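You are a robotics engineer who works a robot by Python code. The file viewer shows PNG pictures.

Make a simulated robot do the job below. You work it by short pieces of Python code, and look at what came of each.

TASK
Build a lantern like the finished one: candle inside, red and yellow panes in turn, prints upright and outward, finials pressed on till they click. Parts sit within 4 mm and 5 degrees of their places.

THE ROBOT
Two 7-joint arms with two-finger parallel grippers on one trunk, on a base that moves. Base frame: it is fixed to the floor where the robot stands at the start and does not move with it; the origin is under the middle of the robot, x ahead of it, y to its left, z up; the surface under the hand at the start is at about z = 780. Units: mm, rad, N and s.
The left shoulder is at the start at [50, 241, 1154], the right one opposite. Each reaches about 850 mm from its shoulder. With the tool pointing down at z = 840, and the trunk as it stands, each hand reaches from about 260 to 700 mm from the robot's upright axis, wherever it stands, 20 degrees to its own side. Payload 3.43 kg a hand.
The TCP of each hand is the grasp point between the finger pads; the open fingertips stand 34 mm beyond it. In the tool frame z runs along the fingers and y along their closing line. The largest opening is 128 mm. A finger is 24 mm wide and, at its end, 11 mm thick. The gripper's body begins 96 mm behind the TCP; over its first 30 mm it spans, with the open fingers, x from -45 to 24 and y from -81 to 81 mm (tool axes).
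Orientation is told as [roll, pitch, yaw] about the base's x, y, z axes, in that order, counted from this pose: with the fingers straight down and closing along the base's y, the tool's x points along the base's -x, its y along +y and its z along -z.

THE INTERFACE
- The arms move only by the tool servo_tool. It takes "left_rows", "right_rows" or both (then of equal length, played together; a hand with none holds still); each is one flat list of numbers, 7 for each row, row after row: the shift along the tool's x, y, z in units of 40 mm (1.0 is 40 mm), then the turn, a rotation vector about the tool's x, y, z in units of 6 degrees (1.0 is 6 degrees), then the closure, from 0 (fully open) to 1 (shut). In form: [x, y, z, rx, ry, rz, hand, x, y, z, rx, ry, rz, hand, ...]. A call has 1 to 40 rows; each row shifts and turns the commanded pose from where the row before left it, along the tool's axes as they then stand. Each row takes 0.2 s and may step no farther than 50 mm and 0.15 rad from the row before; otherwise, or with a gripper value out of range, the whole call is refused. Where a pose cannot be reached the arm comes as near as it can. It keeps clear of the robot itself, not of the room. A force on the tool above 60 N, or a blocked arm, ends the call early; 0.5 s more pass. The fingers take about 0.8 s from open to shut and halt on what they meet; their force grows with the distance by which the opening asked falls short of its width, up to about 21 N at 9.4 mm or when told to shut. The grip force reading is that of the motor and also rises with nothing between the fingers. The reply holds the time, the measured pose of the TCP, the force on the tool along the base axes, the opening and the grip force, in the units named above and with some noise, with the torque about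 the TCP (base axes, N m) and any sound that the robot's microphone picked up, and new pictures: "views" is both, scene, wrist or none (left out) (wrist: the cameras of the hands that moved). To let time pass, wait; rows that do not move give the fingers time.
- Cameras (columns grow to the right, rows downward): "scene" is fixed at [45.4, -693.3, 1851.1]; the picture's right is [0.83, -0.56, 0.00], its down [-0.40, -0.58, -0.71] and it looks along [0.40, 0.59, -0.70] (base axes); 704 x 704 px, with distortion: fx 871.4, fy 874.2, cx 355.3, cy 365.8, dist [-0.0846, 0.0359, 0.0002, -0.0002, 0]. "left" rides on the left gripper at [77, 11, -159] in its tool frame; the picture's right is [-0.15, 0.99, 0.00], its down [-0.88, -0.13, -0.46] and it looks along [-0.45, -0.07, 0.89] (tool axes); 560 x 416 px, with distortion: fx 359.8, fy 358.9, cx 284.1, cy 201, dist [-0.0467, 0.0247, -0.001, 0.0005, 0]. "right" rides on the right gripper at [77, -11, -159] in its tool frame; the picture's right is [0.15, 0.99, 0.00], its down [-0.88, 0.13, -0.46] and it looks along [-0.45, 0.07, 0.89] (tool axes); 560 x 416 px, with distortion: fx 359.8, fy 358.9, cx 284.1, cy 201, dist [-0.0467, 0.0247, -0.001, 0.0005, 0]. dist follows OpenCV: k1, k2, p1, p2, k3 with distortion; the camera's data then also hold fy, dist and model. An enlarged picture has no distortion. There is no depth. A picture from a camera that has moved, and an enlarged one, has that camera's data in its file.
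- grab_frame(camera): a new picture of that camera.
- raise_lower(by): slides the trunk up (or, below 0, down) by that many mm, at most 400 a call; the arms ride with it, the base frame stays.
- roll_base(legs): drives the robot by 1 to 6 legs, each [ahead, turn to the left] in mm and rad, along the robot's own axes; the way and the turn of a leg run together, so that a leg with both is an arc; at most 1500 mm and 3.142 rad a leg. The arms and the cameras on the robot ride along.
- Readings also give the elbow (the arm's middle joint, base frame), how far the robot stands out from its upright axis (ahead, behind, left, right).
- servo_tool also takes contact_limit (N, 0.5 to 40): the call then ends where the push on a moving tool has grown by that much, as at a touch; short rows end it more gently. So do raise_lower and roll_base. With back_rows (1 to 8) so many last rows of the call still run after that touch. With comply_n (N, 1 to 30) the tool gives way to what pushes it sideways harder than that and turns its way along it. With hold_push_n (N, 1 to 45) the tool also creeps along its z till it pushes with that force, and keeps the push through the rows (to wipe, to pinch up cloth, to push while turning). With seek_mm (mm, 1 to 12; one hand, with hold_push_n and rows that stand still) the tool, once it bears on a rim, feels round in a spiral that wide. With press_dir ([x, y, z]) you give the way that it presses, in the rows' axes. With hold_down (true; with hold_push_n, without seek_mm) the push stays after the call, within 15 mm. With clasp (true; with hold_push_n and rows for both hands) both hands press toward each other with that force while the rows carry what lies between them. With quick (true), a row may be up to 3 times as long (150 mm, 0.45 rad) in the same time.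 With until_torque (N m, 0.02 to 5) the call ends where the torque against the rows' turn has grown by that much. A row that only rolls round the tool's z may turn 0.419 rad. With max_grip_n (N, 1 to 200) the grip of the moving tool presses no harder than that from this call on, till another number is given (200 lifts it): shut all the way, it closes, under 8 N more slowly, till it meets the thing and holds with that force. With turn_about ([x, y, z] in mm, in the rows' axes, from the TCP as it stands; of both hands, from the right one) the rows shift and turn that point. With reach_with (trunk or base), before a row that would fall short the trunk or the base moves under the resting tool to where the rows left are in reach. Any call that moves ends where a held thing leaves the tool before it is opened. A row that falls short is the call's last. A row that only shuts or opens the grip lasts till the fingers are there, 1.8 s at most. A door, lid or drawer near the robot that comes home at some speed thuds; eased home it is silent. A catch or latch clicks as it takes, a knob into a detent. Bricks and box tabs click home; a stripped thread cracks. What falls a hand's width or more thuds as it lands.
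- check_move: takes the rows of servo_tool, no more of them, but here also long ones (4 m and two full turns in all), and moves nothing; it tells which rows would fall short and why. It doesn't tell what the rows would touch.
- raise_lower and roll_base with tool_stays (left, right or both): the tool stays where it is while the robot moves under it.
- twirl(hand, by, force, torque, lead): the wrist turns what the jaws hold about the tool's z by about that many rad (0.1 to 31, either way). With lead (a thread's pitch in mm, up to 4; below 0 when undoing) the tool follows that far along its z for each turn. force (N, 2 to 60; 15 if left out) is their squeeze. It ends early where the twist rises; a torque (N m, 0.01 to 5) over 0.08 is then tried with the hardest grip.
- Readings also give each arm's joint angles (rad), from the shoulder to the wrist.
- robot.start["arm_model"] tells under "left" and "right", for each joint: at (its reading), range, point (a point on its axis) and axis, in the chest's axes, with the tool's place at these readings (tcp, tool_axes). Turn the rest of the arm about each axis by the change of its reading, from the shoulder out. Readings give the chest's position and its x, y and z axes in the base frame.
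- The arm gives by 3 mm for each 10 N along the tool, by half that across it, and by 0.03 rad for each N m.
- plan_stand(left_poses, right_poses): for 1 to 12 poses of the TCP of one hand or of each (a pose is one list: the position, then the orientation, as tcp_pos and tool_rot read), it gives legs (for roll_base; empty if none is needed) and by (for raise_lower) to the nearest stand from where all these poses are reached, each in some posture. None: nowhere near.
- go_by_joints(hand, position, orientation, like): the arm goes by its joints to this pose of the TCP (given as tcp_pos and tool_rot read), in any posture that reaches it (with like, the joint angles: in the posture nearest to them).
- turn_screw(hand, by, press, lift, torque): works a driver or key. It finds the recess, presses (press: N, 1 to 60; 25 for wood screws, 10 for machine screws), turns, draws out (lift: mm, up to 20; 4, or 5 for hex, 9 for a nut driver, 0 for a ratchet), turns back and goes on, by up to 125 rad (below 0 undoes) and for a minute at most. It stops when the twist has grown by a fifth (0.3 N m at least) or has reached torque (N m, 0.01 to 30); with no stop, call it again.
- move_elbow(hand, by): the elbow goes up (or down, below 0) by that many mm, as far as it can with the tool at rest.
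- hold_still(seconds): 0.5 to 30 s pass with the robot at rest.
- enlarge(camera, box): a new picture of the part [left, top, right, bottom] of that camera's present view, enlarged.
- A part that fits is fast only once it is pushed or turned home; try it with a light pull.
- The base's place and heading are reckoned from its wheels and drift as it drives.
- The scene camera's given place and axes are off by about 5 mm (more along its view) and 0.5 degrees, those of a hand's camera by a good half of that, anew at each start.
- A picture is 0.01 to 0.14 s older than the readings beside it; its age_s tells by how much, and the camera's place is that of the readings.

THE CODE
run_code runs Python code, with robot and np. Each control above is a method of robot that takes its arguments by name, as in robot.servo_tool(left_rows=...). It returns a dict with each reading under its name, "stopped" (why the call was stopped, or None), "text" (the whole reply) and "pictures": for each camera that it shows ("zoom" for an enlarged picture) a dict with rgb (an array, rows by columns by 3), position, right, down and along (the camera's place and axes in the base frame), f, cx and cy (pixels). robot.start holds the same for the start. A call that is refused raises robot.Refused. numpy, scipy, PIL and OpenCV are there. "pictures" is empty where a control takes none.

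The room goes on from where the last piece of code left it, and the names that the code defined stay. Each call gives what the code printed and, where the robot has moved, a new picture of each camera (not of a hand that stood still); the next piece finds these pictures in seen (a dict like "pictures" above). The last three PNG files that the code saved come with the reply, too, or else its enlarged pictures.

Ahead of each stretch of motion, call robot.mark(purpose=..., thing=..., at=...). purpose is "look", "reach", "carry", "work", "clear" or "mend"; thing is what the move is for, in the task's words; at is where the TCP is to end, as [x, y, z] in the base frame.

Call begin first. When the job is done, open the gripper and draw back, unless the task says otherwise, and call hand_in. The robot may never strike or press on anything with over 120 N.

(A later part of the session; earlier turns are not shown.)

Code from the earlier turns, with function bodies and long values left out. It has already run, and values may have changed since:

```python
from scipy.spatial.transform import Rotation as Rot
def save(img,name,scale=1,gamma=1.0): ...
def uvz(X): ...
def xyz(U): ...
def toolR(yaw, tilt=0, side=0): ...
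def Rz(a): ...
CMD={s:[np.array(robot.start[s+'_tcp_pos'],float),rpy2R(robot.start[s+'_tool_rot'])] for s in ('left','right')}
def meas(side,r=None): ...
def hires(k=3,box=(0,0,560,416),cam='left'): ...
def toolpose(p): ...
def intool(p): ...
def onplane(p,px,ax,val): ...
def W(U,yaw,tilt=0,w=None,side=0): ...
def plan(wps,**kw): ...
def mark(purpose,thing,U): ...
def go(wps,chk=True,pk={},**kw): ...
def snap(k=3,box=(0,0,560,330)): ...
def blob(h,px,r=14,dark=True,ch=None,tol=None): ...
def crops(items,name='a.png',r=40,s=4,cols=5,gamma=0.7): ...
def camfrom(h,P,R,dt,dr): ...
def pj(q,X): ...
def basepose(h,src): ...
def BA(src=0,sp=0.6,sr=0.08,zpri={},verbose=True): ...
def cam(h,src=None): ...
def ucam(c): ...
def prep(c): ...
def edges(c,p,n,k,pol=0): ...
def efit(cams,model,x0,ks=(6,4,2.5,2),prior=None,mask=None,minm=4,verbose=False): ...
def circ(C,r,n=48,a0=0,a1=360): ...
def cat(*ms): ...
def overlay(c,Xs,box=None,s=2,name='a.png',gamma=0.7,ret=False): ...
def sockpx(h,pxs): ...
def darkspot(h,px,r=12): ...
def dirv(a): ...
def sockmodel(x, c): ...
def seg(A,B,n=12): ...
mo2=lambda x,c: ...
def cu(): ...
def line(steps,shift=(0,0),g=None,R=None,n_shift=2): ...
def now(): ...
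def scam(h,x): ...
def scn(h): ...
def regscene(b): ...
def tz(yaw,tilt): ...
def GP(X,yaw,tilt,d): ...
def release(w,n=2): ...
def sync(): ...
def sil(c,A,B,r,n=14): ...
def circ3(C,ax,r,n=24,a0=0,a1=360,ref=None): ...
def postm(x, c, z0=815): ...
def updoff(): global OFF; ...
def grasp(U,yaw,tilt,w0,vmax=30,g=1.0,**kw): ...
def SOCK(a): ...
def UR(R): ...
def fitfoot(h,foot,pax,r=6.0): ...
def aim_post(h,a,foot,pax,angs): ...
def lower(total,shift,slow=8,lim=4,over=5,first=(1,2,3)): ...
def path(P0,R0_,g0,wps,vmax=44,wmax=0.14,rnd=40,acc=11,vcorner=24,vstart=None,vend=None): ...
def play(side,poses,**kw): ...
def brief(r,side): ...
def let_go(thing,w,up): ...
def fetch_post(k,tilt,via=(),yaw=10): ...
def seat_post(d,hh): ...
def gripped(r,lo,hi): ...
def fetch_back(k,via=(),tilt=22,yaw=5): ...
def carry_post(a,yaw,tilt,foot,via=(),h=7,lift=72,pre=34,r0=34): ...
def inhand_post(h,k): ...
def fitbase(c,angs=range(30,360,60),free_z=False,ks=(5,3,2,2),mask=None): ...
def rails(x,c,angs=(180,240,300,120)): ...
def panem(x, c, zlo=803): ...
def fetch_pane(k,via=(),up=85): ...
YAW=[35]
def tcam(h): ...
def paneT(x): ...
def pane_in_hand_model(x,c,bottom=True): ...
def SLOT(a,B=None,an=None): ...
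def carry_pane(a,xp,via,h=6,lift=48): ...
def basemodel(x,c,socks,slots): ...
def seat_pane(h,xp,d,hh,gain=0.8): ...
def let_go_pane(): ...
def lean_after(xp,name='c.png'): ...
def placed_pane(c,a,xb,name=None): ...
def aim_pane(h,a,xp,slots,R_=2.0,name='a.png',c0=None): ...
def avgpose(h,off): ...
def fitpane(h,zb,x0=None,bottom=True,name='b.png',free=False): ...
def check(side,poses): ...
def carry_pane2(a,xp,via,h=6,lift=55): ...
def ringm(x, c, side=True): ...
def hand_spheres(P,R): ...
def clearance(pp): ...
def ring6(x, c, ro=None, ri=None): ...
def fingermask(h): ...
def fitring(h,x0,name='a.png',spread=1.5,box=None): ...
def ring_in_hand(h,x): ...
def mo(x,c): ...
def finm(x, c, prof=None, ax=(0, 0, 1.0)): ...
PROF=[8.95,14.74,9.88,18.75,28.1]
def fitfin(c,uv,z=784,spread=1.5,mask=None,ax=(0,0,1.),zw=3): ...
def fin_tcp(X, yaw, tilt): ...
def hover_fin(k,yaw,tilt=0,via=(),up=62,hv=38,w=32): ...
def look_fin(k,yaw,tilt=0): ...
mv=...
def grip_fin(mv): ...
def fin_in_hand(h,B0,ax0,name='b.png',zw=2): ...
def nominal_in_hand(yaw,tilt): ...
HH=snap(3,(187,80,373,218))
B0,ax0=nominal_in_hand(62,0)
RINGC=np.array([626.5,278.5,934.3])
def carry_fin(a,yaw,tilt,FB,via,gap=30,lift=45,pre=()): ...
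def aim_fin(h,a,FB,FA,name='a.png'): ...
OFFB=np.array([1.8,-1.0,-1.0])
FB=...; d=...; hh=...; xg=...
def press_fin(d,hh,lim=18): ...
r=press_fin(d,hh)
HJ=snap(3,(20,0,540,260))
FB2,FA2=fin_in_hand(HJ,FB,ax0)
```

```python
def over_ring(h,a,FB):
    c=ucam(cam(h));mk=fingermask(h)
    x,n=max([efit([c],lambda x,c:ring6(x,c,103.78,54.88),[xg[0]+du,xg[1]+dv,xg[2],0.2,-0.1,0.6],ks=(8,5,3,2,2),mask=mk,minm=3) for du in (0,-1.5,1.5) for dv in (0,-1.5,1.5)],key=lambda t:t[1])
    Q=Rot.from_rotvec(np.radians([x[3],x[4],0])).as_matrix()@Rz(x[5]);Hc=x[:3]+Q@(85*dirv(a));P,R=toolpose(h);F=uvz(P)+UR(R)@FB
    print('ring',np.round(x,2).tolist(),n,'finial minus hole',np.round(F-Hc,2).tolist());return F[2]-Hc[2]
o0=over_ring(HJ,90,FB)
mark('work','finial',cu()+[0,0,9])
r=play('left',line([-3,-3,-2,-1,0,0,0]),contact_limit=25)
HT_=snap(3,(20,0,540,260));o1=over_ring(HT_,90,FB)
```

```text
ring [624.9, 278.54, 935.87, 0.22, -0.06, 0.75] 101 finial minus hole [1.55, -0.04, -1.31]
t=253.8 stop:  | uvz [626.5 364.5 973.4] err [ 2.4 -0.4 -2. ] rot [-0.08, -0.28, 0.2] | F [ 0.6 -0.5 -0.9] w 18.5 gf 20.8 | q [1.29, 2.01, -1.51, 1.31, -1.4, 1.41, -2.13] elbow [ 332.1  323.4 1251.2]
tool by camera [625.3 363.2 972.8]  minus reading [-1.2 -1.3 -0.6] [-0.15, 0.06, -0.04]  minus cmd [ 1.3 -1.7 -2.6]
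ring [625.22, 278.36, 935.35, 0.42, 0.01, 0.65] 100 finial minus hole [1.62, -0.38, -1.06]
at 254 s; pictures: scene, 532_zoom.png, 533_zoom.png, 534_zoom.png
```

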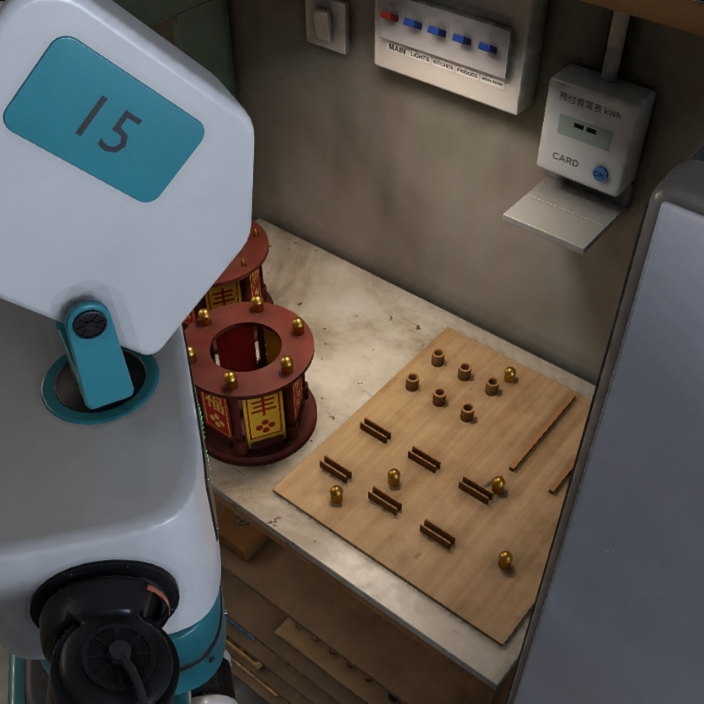

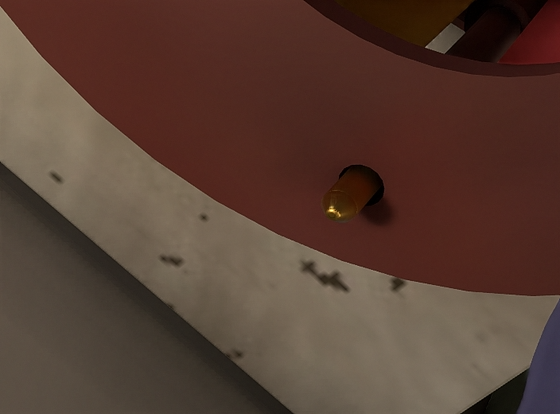

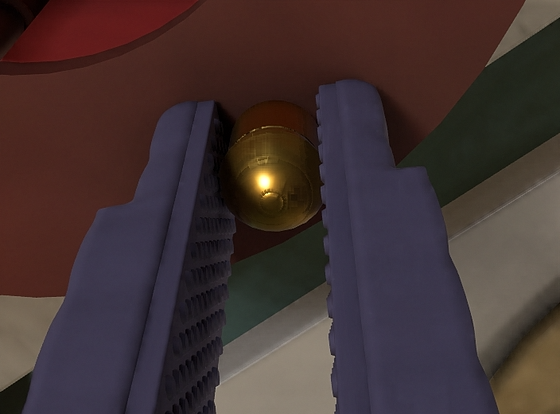

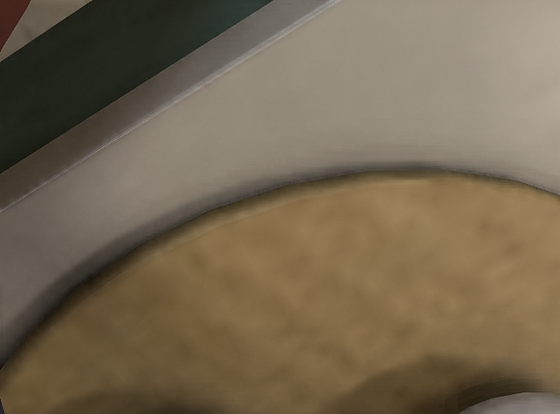

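```python
def let_go_fin():
    mark('clear','finial',cu()+[0,0,50]);return play('left',release(32,1))
let_go_fin()
OFFP=np.array([1.8,-1.5,-1.5])
r=hover_fin('D',0,via=[(640,-20,1022)],up=52)
if r:
    mv=look_fin('D',0)
    if np.abs(mv[:2]).max()<5 and abs(mv[2]+38)<4:
        r=grip_fin(mv)
        HH=snap(3,(187,80,373,218));B0,ax0=nominal_in_hand(0,0);FB,FA=fin_in_hand(HH,B0,ax0,'c.png')
```

```text
t=254.6 stop:  | uvz [624.8 365.7 973.4] err [ 0.8  0.8 -2. ] rot [-0.08, -0.28, 0.2] | F [0.6 0.2 0.9] w 32.5 gf 0.0 | q [1.29, 2.02, -1.51, 1.31, -1.4, 1.41, -2.13] elbow [ 326.9  323.5 1251.3]
24 {'shelf': 79, 'meter': 136, 'fuse': 122, 'fridge': 119, 'wall': 187, 'pillar': 88}
t=259.7 stop:  | uvz [ 606.7 -341.1  860.6] err [ 0.2 -0.8 -0.9] rot [0.06, -0.17, 0.2] | F [0.4 0.2 0.7] w 32.5 gf 0.0 | q [1.22, 0.42, -1.36, 1.17, -1.89, 1.5, -1.77] elbow [ 528.8  -51.9 1121. ]
tool by camera [ 608.5 -341.1  859.5]  minus reading [ 1.8 -0.  -1.1] [0.08, 0.01, -0.02]  minus cmd [ 2.  -0.8 -2. ]
finial free z [ 608.8 -341.2  783.9] 41 fixed z [ 609.  -341.1  783.4] 34 move [  0.5  -0.  -38. ]
t=261.6 stop:  | uvz [ 608.8 -341.5  823.4] err [ 1.8 -1.2 -0.1] rot [0.11, -0.06, 0.2] | F [ 1.1 -0.3  0.2] w 18.4 gf 21.4 | q [1.17, 0.38, -1.38, 1.09, -1.92, 1.43, -1.8] elbow [ 522.6  -58.8 1107.1]
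tool by camera [ 610.1 -342.1  821.3]  minus reading [ 1.3 -0.6 -2.1] [0.11, -0.09, -0.03]  minus cmd [ 3.1 -1.8 -2.2]
finial in hand [0.79, -0.66, 37.99, 2.13, -0.38] 30
at 262 s; pictures: scene, left, b.png, c.png
```

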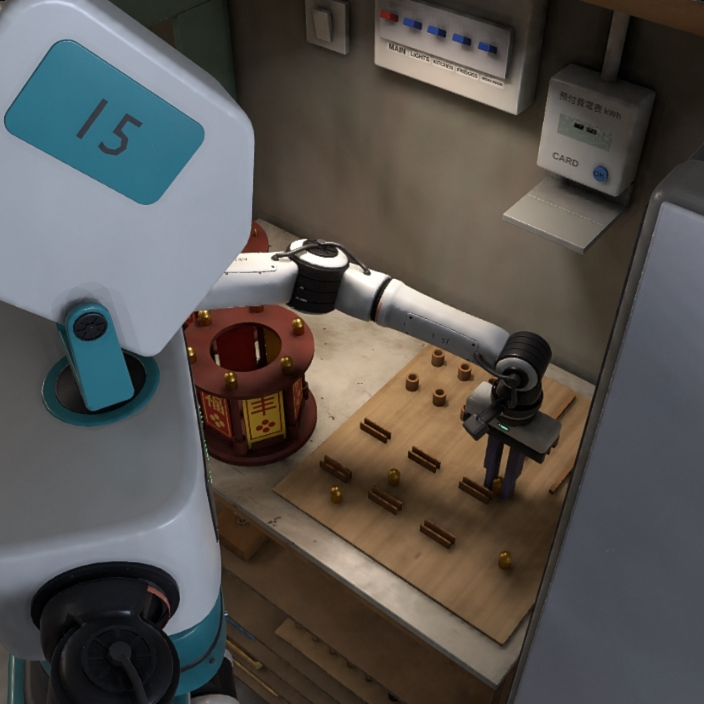

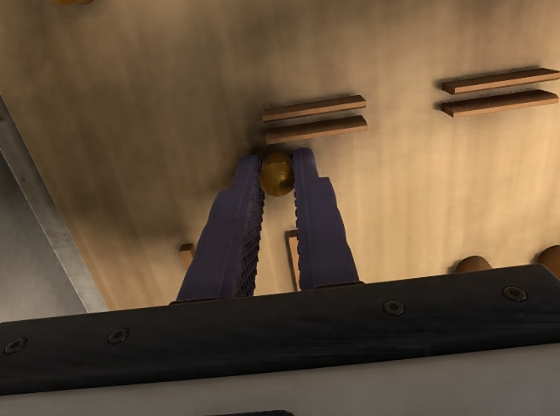

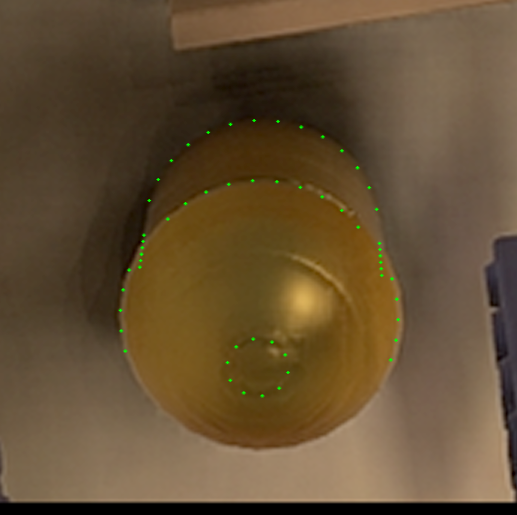

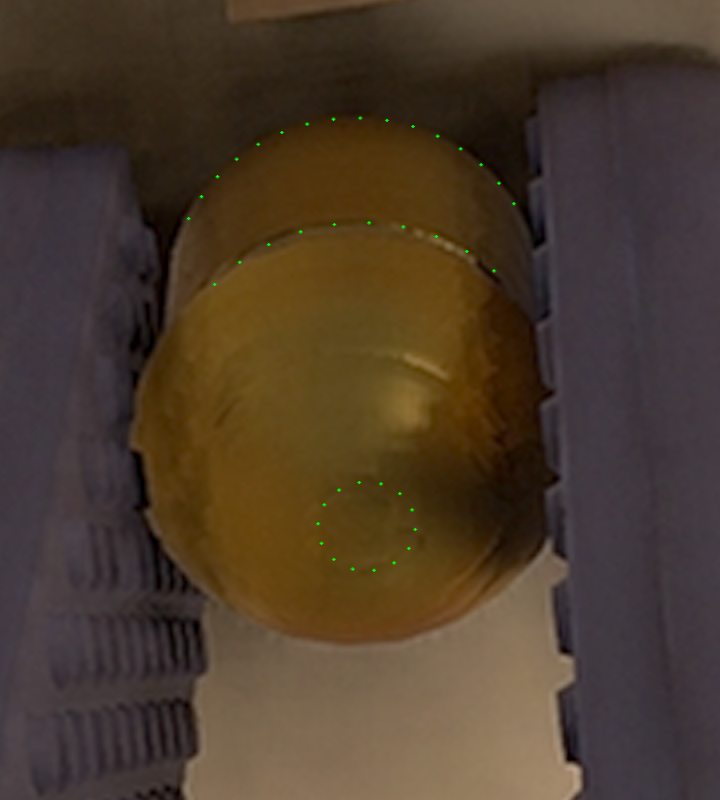

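```python
RINGC=np.array([625.8,278.7,935.3]);OFFB=np.array([0.8,-1.2,-1.5])
r=carry_fin(150,55,0,FB,via=[(630,-10,1032)])
if r:
    HI=snap(3,(20,0,540,260));FB,FA=fin_in_hand(HI,FB,ax0);d,hh,xg=aim_fin(HI,150,FB,FA)
```

```text
23 {'shelf': 87, 'meter': 146, 'fuse': 134, 'fridge': 119, 'wall': 206, 'pillar': 179}
t=266.5 stop:  | uvz [ 550.9  322.  1016.8] err [ 0.1 -0.7 -2. ] rot [-0.05, -0.17, -0.08] | F [0.9 0.2 0. ] w 18.4 gf 21.2 | q [1.27, 2.28, -1.4, 1.72, -1.39, 1.48, -2.09] elbow [ 251.3  332.7 1278. ]
tool by camera [ 552.2  322.6 1016.2]  minus reading [ 1.3  0.6 -0.6] [-0.04, 0.08, 0.12]  minus cmd [ 1.4 -0.  -2.6]
finial in hand [0.91, -0.6, 37.99, 0.7, -1.07] 32
ring [626.18, 280.25, 935.88, 0.13, -0.07, 0.71] 135 pin in hole [0.85, -0.55] 29 | shift [0.62, -0.18] over ring 42.3 finial lean [-1.28, -0.38]
at 267 s; pictures: scene, left, b.png, a.png
```

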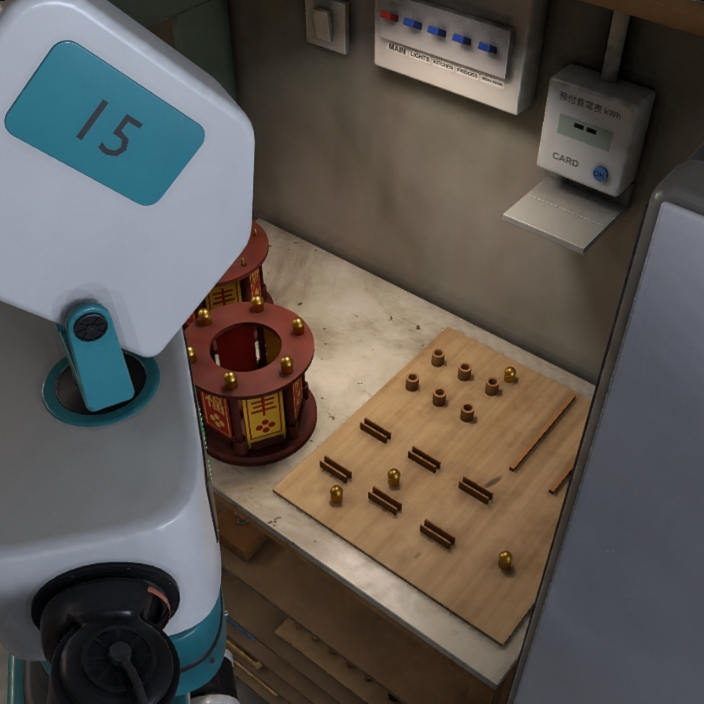

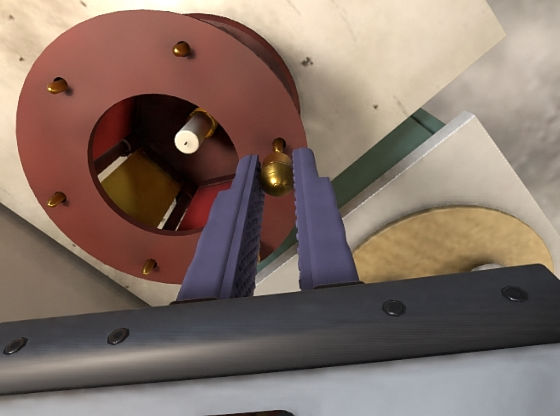

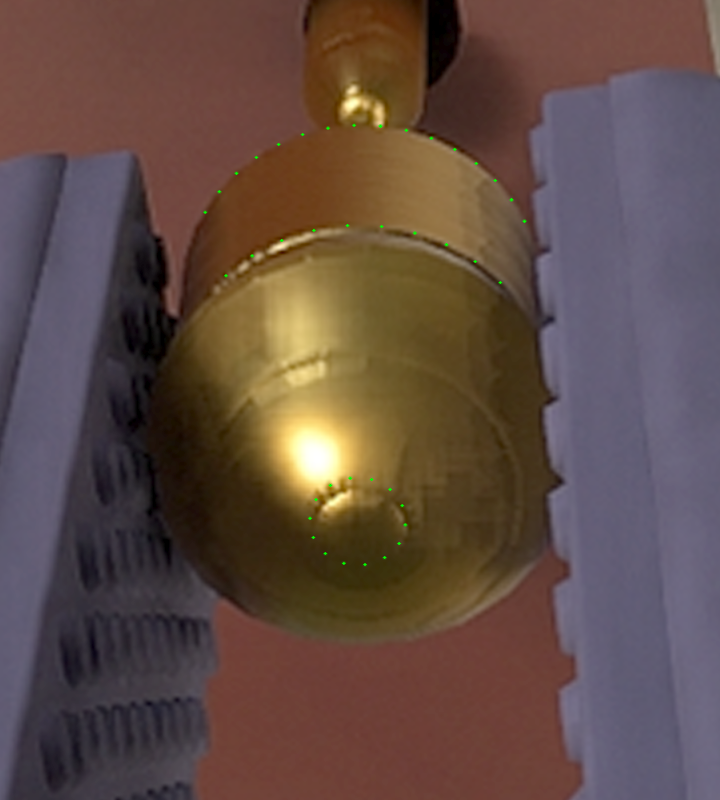

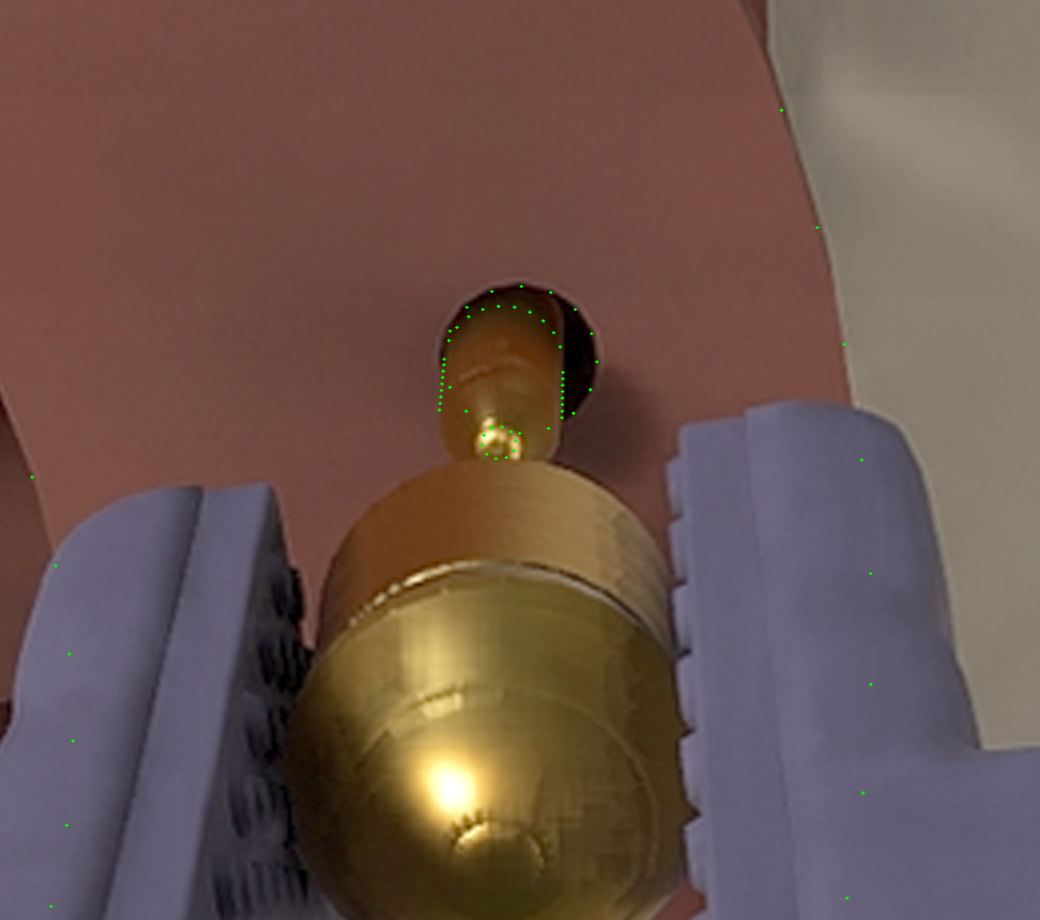

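```python
def finish_fin(a,d,hh,FB):
    r=press_fin(d,hh,20);snapd='snap' in r['text'] or 'click' in r['text']
    if not snapd: print('NO CLICK');return False
    up=max(r['left_ft_force'][2],0)*0.48+0.8;mark('work','finial',cu()+[0,0,up])
    r=play('left',line([-up*0.4,-up*0.35,-up*0.25,0,0]),contact_limit=30)
    h=snap(3,(20,0,540,260));o=over_ring(h,a,FB);save(h['rgb'],'c.png',0.8,0.7)
    return abs(o+1.1)<1.3
if finish_fin(150,d,hh,FB):
    let_go_fin()
    OFFP=np.array([2.2,-1.3,-1.3])
    r=hover_fin('F',-10,28,via=[(640,60,1022),(715,-150,920)],up=52,hv=36)
    if r: mv=look_fin('F',-10,28)
```

```text
t=270.5 stop:  | uvz [552.3 321.5 973.4] err [ 0.9 -1.   5.4] rot [0.07, -0.4, -0.02] | F [-0.1  1.2 16. ] w 18.4 gf 20.8 | q [1.32, 2.25, -1.56, 1.73, -1.44, 1.36, -2.07] elbow [ 259.8  335.  1264.3]
    ['heard: snap']
down 43.2 of 42.3
t=271.8 stop:  | uvz [553.  322.5 973.4] err [ 1.5  0.  -3. ] rot [0.03, -0.16, -0.08] | F [ 0.4 -0.  -0.7] w 18.4 gf 20.7 | q [1.32, 2.25, -1.55, 1.73, -1.44, 1.37, -2.08] elbow [ 257.3  334.5 1267.4]
tool by camera [552.1 321.6 973.1]  minus reading [-0.8 -0.9 -0.3] [-0.07, -0.01, 0.05]  minus cmd [ 0.7 -0.8 -3.3]
ring [625.48, 279.02, 936.55, 0.24, 0.39, 0.61] 85 finial minus hole [0.81, -0.21, -2.1]
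t=272.6 stop:  | uvz [552.9 322.6 973.6] err [ 1.4  0.2 -2.8] rot [-0.0, -0.21, -0.08] | F [-0.5 -0.6  0.3] w 32.4 gf 0.0 | q [1.32, 2.25, -1.55, 1.73, -1.44, 1.37, -2.08] elbow [ 257.3  334.5 1267.4]
22 {'shelf': 27, 'meter': 88, 'fuse': 150, 'fridge': 235, 'wall': 96, 'pillar': 178}
t=277.3 stop:  | uvz [ 807.4 -227.5  859.6] err [ 3.2  0.1 -1.4] rot [-0.03, 0.1, 0.44] | F [-0.1  0.  -0.3] w 32.4 gf 0.0 | q [1.14, 0.71, -1.31, 1.15, -2.27, 1.13, -2.12] elbow [ 536.6   41.3 1118.3]
tool by camera [ 807.6 -228.3  860. ]  minus reading [ 0.2 -0.8  0.4] [0.03, 0.09, -0.07]  minus cmd [ 3.4 -0.7 -0.9]
finial free z [ 818.  -229.7  787.9] 38 fixed z [ 821.  -230.7  784.2] 34 move [  2.5  -0.4 -36.2]
at 277 s; pictures: scene, left, c.png, b.png
```

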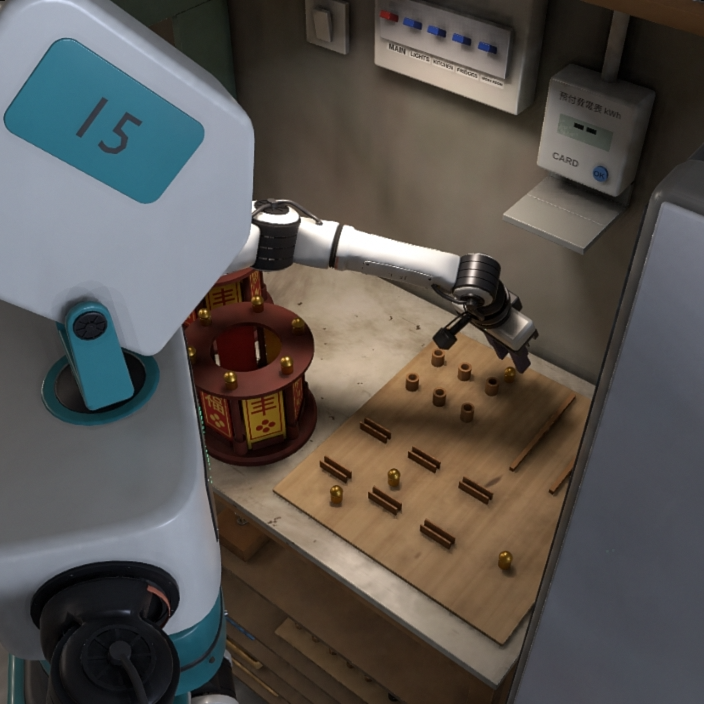

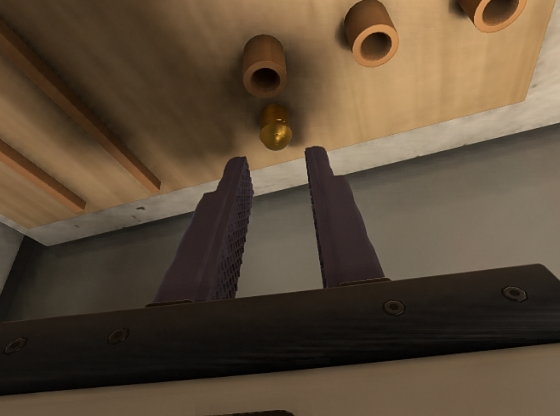

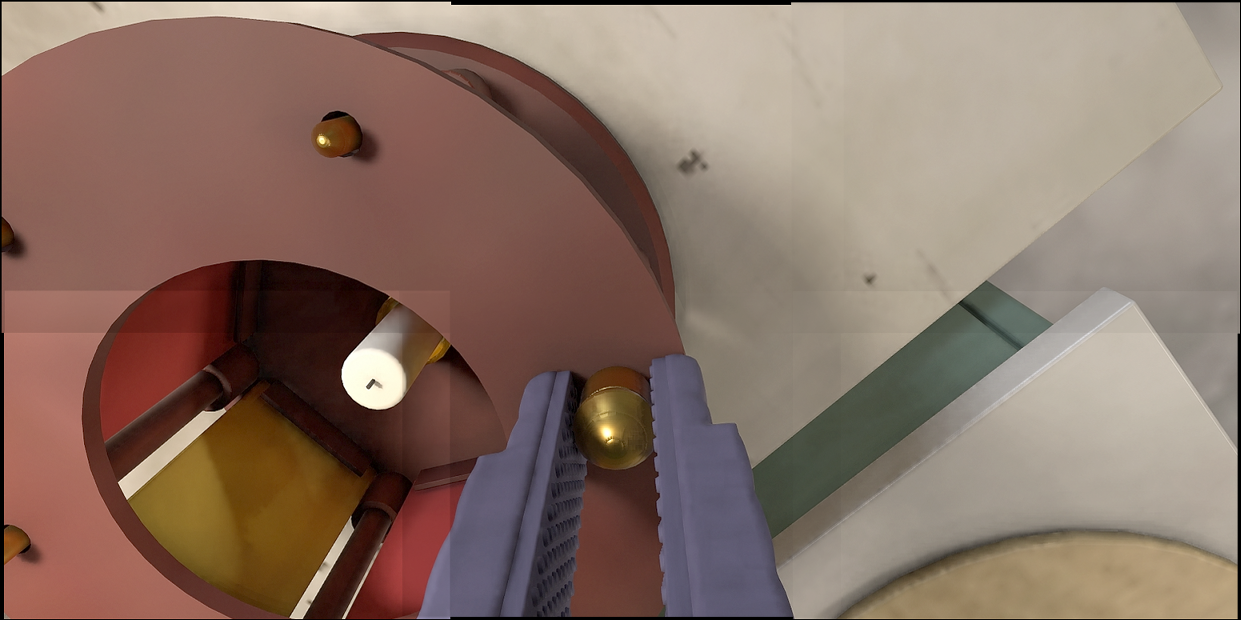

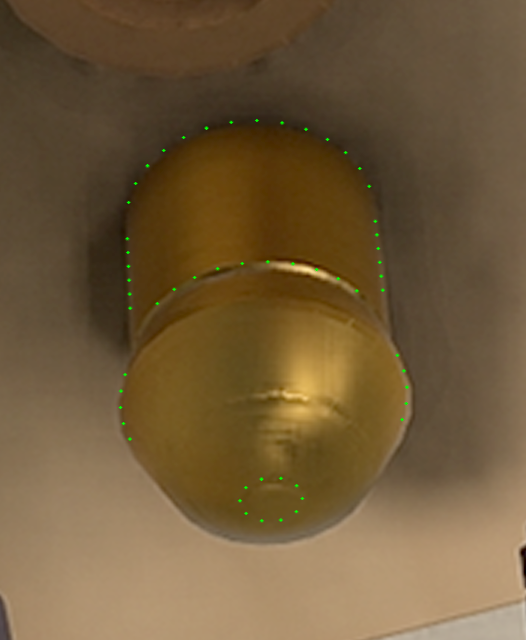

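```python
r=grip_fin(np.array([1.3,0.0,-35.8]))
HH=snap(3,(187,80,373,218));Pa,Ra=avgpose(HH,OFFP+[1,0.5,0]);B0,ax0=nominal_in_hand(-10,28)
G0=fin_tcp([0,0,784],-10,28);B0=B0+toolR(-10,28).T@np.array([0,0,G0[2]-Pa[2]]);print(Pa,G0,B0)
FB,FA=fin_in_hand(HH,B0,ax0,'c.png')
```

```text
t=278.9 stop:  | uvz [ 807.5 -227.2  825.1] err [ 2.   0.4 -0.1] rot [-0.38, -0.13, -0.18] | F [ 0.6 -0.4  0.4] w 18.4 gf 21.4 | q [1.09, 0.68, -1.32, 1.08, -2.3, 1.04, -2.12] elbow [ 529.8   33.9 1108. ]
tool by camera [ 808.  -228.4  823.5]  minus reading [ 0.6 -1.2 -1.6] [0.0, -0.08, 0.15]  minus cmd [ 2.6 -0.8 -1.6]
[ 807.9 -227.9  824.2] [-10.9   1.9 823.7] [ 9.1  0.  40.7]
finial in hand [8.7, -0.3, 35.4, 1.66, -2.64] 30
at 279 s; pictures: scene, left, c.png
```

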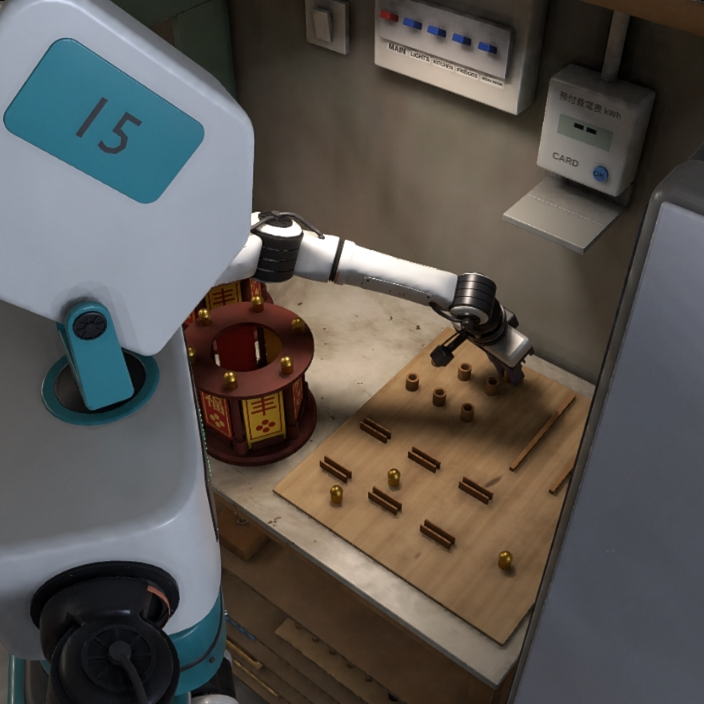

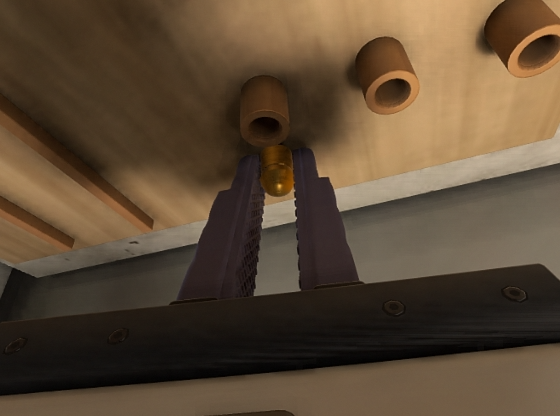

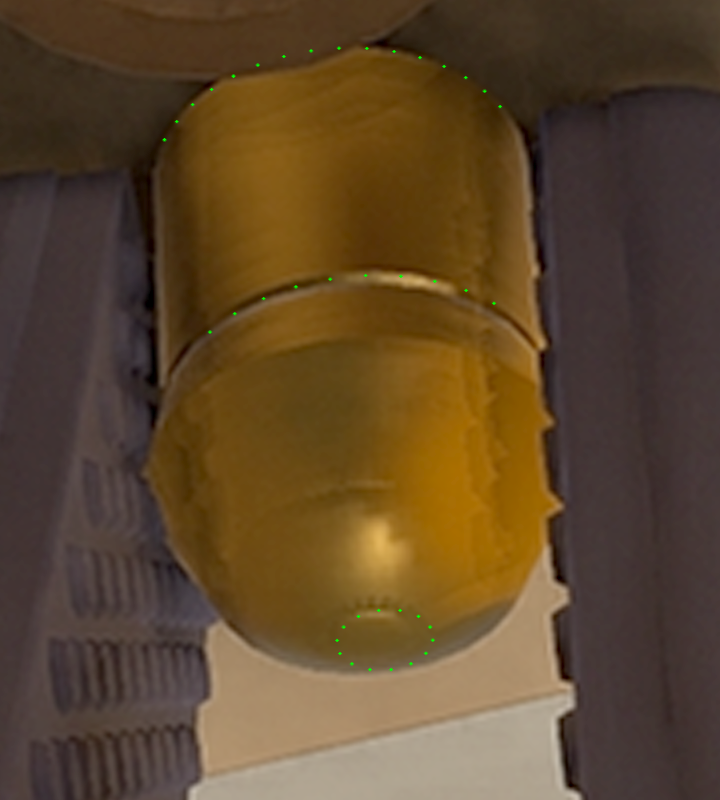

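```python
def fin_in_hand2(h,B0,ax0,name='b.png'):
    c=tcam(h);ax=np.array(ax0,float);ey=np.array([0,1.,0]);ef=np.cross(ey,ax);mk=None
    def mo(x,c):
        B=np.array(B0)+ef*x[0]+ey*x[1];a2=ax+ef*np.radians(x[2]);tow=c['position']-B;rs,hs,rb,hb,ht=PROF
        return cat(circ3(B+a2*0.3,a2,rs,16,-62,70,ref=tow),circ3(B+a2*hs,a2,rs,12,-55,62,ref=tow),sil(c,B+a2*1,B+a2*9,rs,5),circ3(B+a2*ht,a2,2.1,12))
    x,n=max([efit([c],mo,[a,-0.3,0],ks=(5,3,2,2),minm=2.5,prior=lambda x:[x[2]*1.0]) for a in (0,-1,1,-2,2,-3,3)],key=lambda t:t[1]-abs(t[0][2]))
    B=np.array(B0)+ef*x[0]+ey*x[1];print('finial in hand',B,np.round(x,2).tolist(),n)
    if name:
        p=pj(c,B+14*ax);overlay(c,[mo(x,c)[0]],s=4,name=name,box=(p[0]-90,p[1]-100,p[0]+90,p[1]+100))
    return B,ax+ef*np.radians(x[2])
FB,FA=fin_in_hand2(HH,B0,ax0,'c.png')
OFFB=np.array([1.2,-1.0,-2.0])
r=carry_fin(30,45,28,FB,via=[(745,-140,905),(705,90,1030)],lift=40)
if r:
    HI=snap(3,(20,0,540,260));FB,FA=fin_in_hand2(HI,FB*[1,0,1],ax0);d,hh,xg=aim_fin(HI,30,FB,FA)
```

```text
finial in hand [ 7.  -0.7 41.8] [2.3, -0.7, 0.9] 31
21 {'shelf': 27, 'meter': 88, 'fuse': 122, 'fridge': 235, 'wall': 95, 'pillar': 152}
t=283.6 stop:  | uvz [ 689.   314.2 1019. ] err [ 1.2  0.3 -2.5] rot [-0.24, -0.19, 0.13] | F [ 0.5  0.7 -0.4] w 18.4 gf 21.1 | q [1.14, 2.05, -1.32, 1.75, -1.87, 1.22, -1.88] elbow [ 322.3  321.6 1276.1]
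tool by camera [ 690.5  313.5 1018.7]  minus reading [ 1.5 -0.7 -0.3] [-0.05, -0.02, -0.01]  minus cmd [ 2.7 -0.5 -2.8]
finial in hand [ 6.9 -0.7 41.9] [0.2, -0.71, -1.44] 36
ring [628.72, 279.11, 936.45, 0.07, -0.11, 0.62] 90 pin in hole [0.14, -0.28] 30 | shift [1.25, -0.33] over ring 41.9 finial lean [-1.22, -0.73]
at 284 s; pictures: scene, left, c.png, b.png, a.png
```

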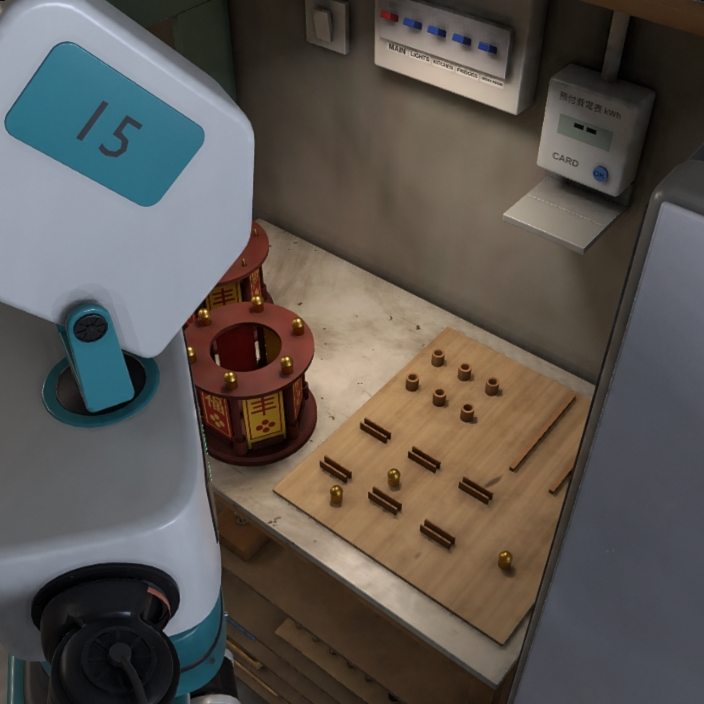

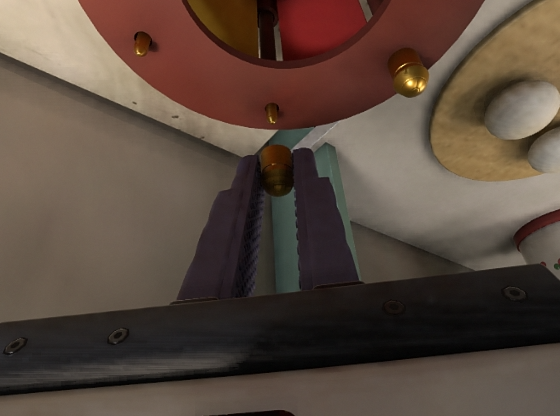

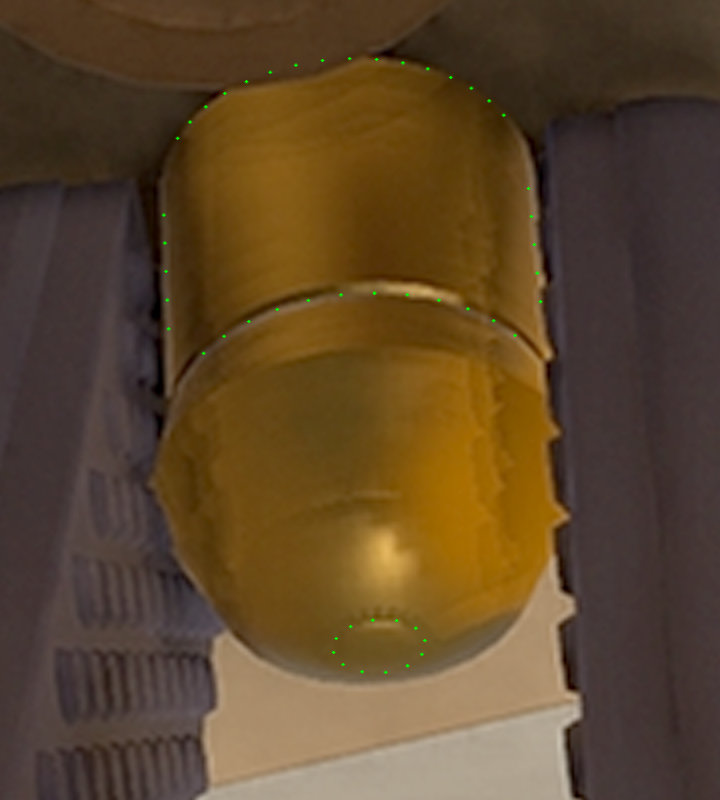

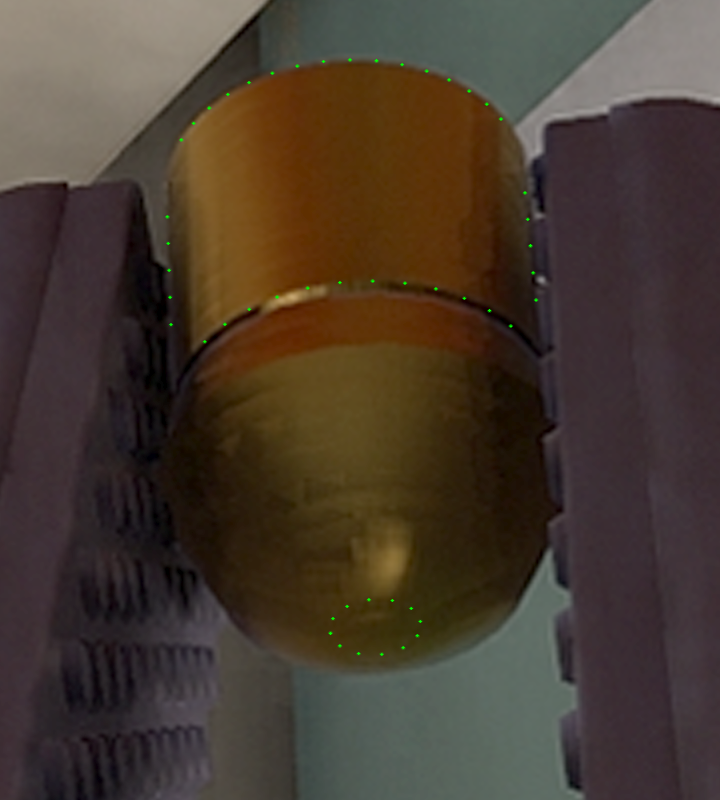

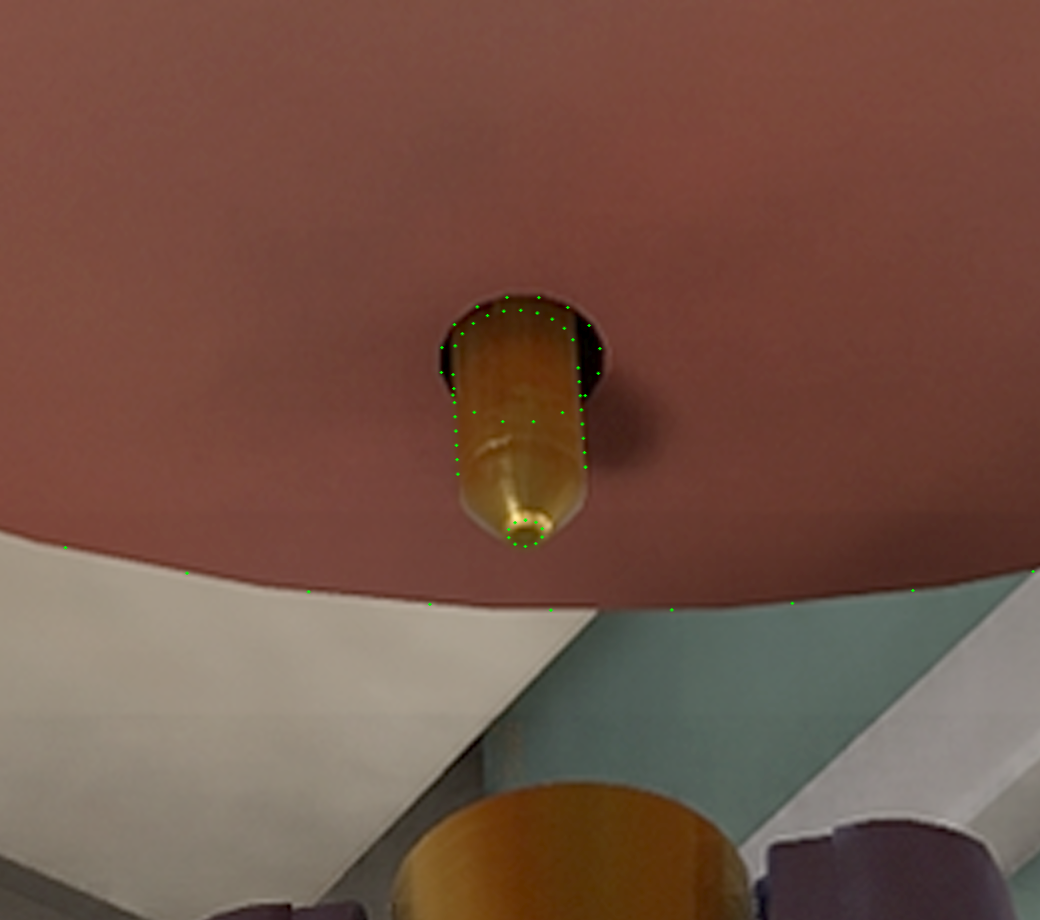

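```python
ok=finish_fin(30,d+[0.45,0.45],hh+0.8,FB);print(ok)
```

```text
t=287.6 stop:  | uvz [692.3 313.6 976. ] err [ 2.8 -0.5  5.6] rot [0.12, -0.55, 0.13] | F [ 0.1 -0.  11. ] w 18.4 gf 20.8 | q [1.17, 2.0, -1.48, 1.74, -1.95, 1.11, -1.79] elbow [ 335.6  317.9 1268. ]
    ['heard: snap']
down 44.3 of 42.7
t=288.8 stop:  | uvz [691.3 313.9 975.2] err [ 1.8 -0.2 -1.3] rot [-0.27, -0.38, -0.0] | F [0.5 0.1 0.1] w 18.2 gf 21.2 | q [1.17, 2.01, -1.47, 1.74, -1.94, 1.11, -1.8] elbow [ 335.   321.2 1269.2]
tool by camera [691.  312.3 974.4]  minus reading [-0.2 -1.6 -0.8] [-0.07, -0.07, 0.12]  minus cmd [ 1.6 -1.8 -2. ]
ring [626.18, 277.55, 936.59, 0.07, -0.14, 0.41] 73 finial minus hole [1.98, 0.67, -2.61]
False
at 289 s; pictures: scene, left, c.png
```

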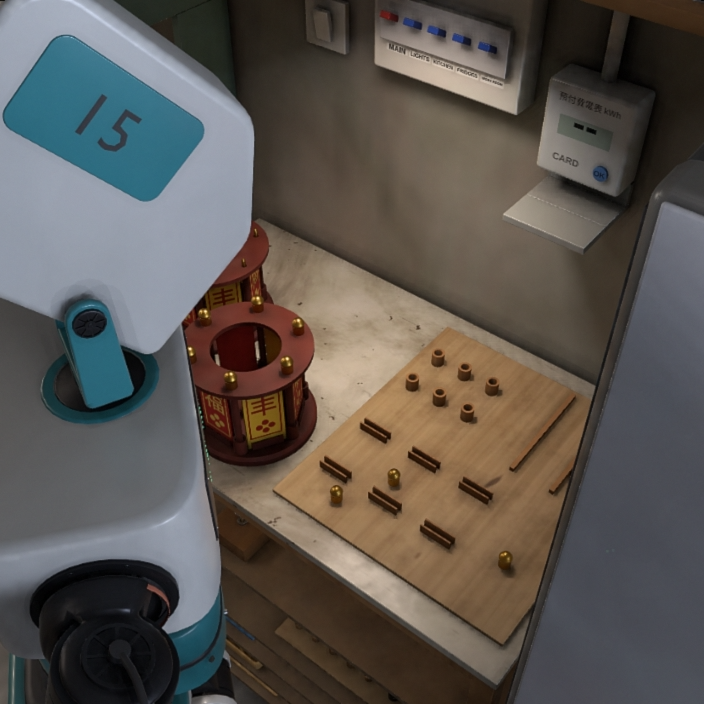

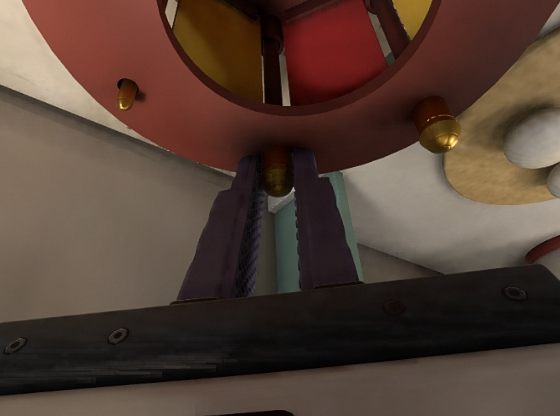

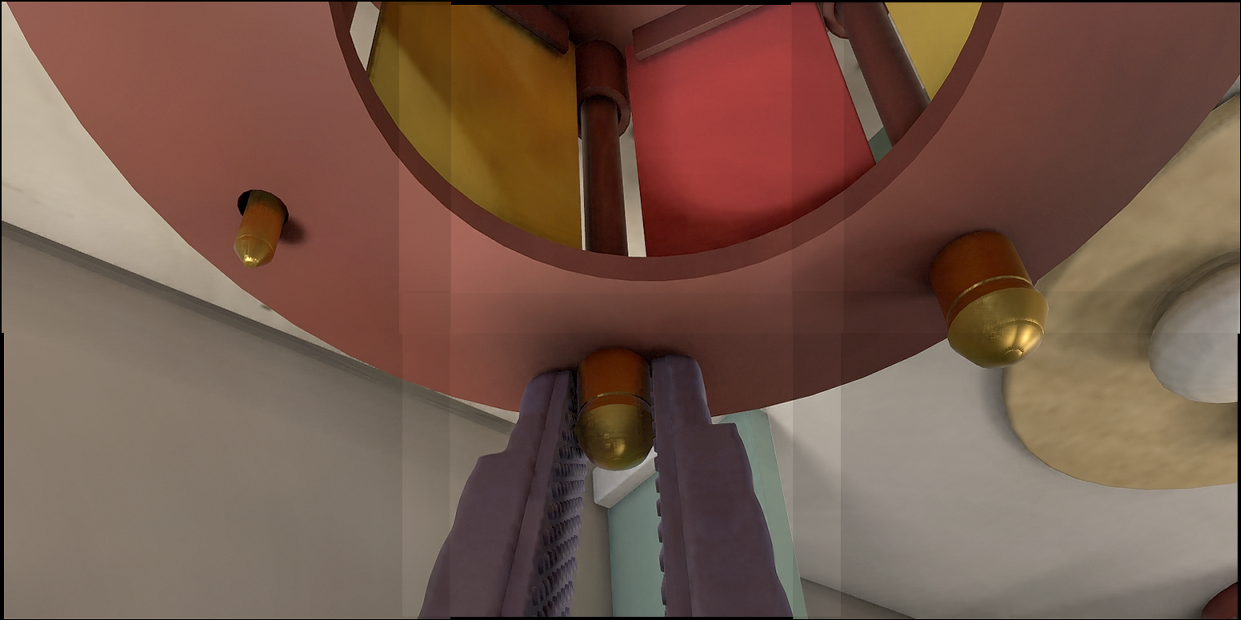

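```python
def finish_fin(a,d,hh,FB):
    r=press_fin(d,hh,20);snapd='snap' in r['text'] or 'click' in r['text']
    if not snapd: print('NO CLICK');return False
    up=max(r['left_ft_force'][2],0)*0.48+1.0;mark('work','finial',cu()+[0,0,up])
    r=play('left',line([-up*0.4,-up*0.35,-up*0.25,0,0]),contact_limit=30)
    h=snap(3,(20,0,540,260));o=over_ring(h,a,FB);save(h['rgb'],'c.png',0.8,0.7)
    return -3.5<o<-0.2
def fetch_and_bring(k,yaw,a,yaw2,via1,via2,w=32):
    global HH,HI,FB,FA,ax0,d,hh,xg,B0
    r=hover_fin(k,yaw,via=via1,up=52,w=w)
    if not r: return False
    mv=look_fin(k,yaw)
    if not(np.abs(mv[:2]).max()<5 and abs(mv[2]+38)<4): return False
    r=grip_fin(mv)
    if not gripped(r,17,20): return False
    HH=snap(3,(187,80,373,218));B0,ax0=nominal_in_hand(yaw,0);FB,FA=fin_in_hand2(HH,B0,ax0,None)
    r=carry_fin(a,yaw2,0,FB,via=via2)
    if not r: return False
    HI=snap(3,(20,0,540,260));FB,FA=fin_in_hand2(HI,FB*[1,0,1],ax0);d,hh,xg=aim_fin(HI,a,FB,FA);return True
let_go_fin()
OFFP=np.array([1.8,-1.2,-1.3]);OFFB=np.array([0.8,-1.0,-2.0])
print(fetch_and_bring('B',15,330,45,[(650,-30,1022)],[(645,-30,1030)]))
```

```text
t=289.6 stop:  | uvz [691.3 313.9 975.2] err [ 1.8 -0.2 -1.3] rot [0.13, -0.06, 0.09] | F [-0.5  0.2  0.5] w 32.3 gf 0.0 | q [1.16, 2.0, -1.47, 1.74, -1.95, 1.12, -1.8] elbow [ 334.9  320.5 1266. ]
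25 {'shelf': 87, 'meter': 140, 'fuse': 114, 'fridge': 38, 'wall': 167, 'pillar': 151}
t=295.0 stop:  | uvz [ 506.4 -419.2  859. ] err [ 4.7  0.1 -2.3] rot [0.0, -0.24, 0.33] | F [ 0.4 -0.1  0.4] w 32.3 gf 0.0 | q [1.19, 0.17, -1.35, 1.17, -1.98, 1.55, -1.27] elbow [ 492.5 -118.4 1111.8]
tool by camera [ 505.9 -419.   858.2]  minus reading [-0.5  0.2 -0.8] [-0.14, -0.04, 0.01]  minus cmd [ 4.2  0.3 -3.1]
finial free z [ 503.5 -419.2  784.1] 41 fixed z [ 503.6 -419.2  783.6] 39 move [ -2.3  -0.2 -36.6]
t=296.9 stop:  | uvz [ 502.7 -418.9  823. ] err [ 3.3  0.6 -1.7] rot [-0.11, -0.27, -0.01] | F [0.  0.4 0.4] w 18.1 gf 21.0 | q [1.14, 0.15, -1.39, 1.11, -2.0, 1.48, -1.3] elbow [ 485.6 -119.1 1093.5]
tool by camera [ 503.7 -420.5  822.3]  minus reading [ 1.  -1.6 -0.7] [-0.11, 0.08, -0.01]  minus cmd [ 4.3 -1.  -2.3]
finial in hand [ 0.2 -0.5 38. ] [-0.15, -0.52, 0.04] 39
23 {'shelf': 92, 'meter': 143, 'fuse': 64, 'fridge': 38, 'wall': 120, 'pillar': 139}
t=301.9 stop:  | uvz [ 698.7  239.7 1017.6] err [-0.1  1.2 -1.7] rot [-0.08, -0.41, -0.16] | F [-1.1 -0.8  0. ] w 18.1 gf 20.8 | q [1.14, 1.76, -1.13, 1.35, -1.5, 1.59, -2.11] elbow [ 400.8  294.4 1244.9]
tool by camera [ 698.6  238.8 1017.4]  minus reading [-0.1 -0.9 -0.2] [-0.05, 0.17, -0.11]  minus cmd [-0.2  0.3 -1.9]
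finial in hand [ 0.2 -0.5 38. ] [-0.05, -0.52, -0.52] 34
ring [625.4, 278.43, 936.31, 0.08, -0.16, 0.49] 116 pin in hole [-1.18, -0.4] 33 | shift [-0.78, -2.0] over ring 42.9 finial lean [-0.6, -0.24]
True
at 302 s; pictures: scene, left, b.png, a.png
```

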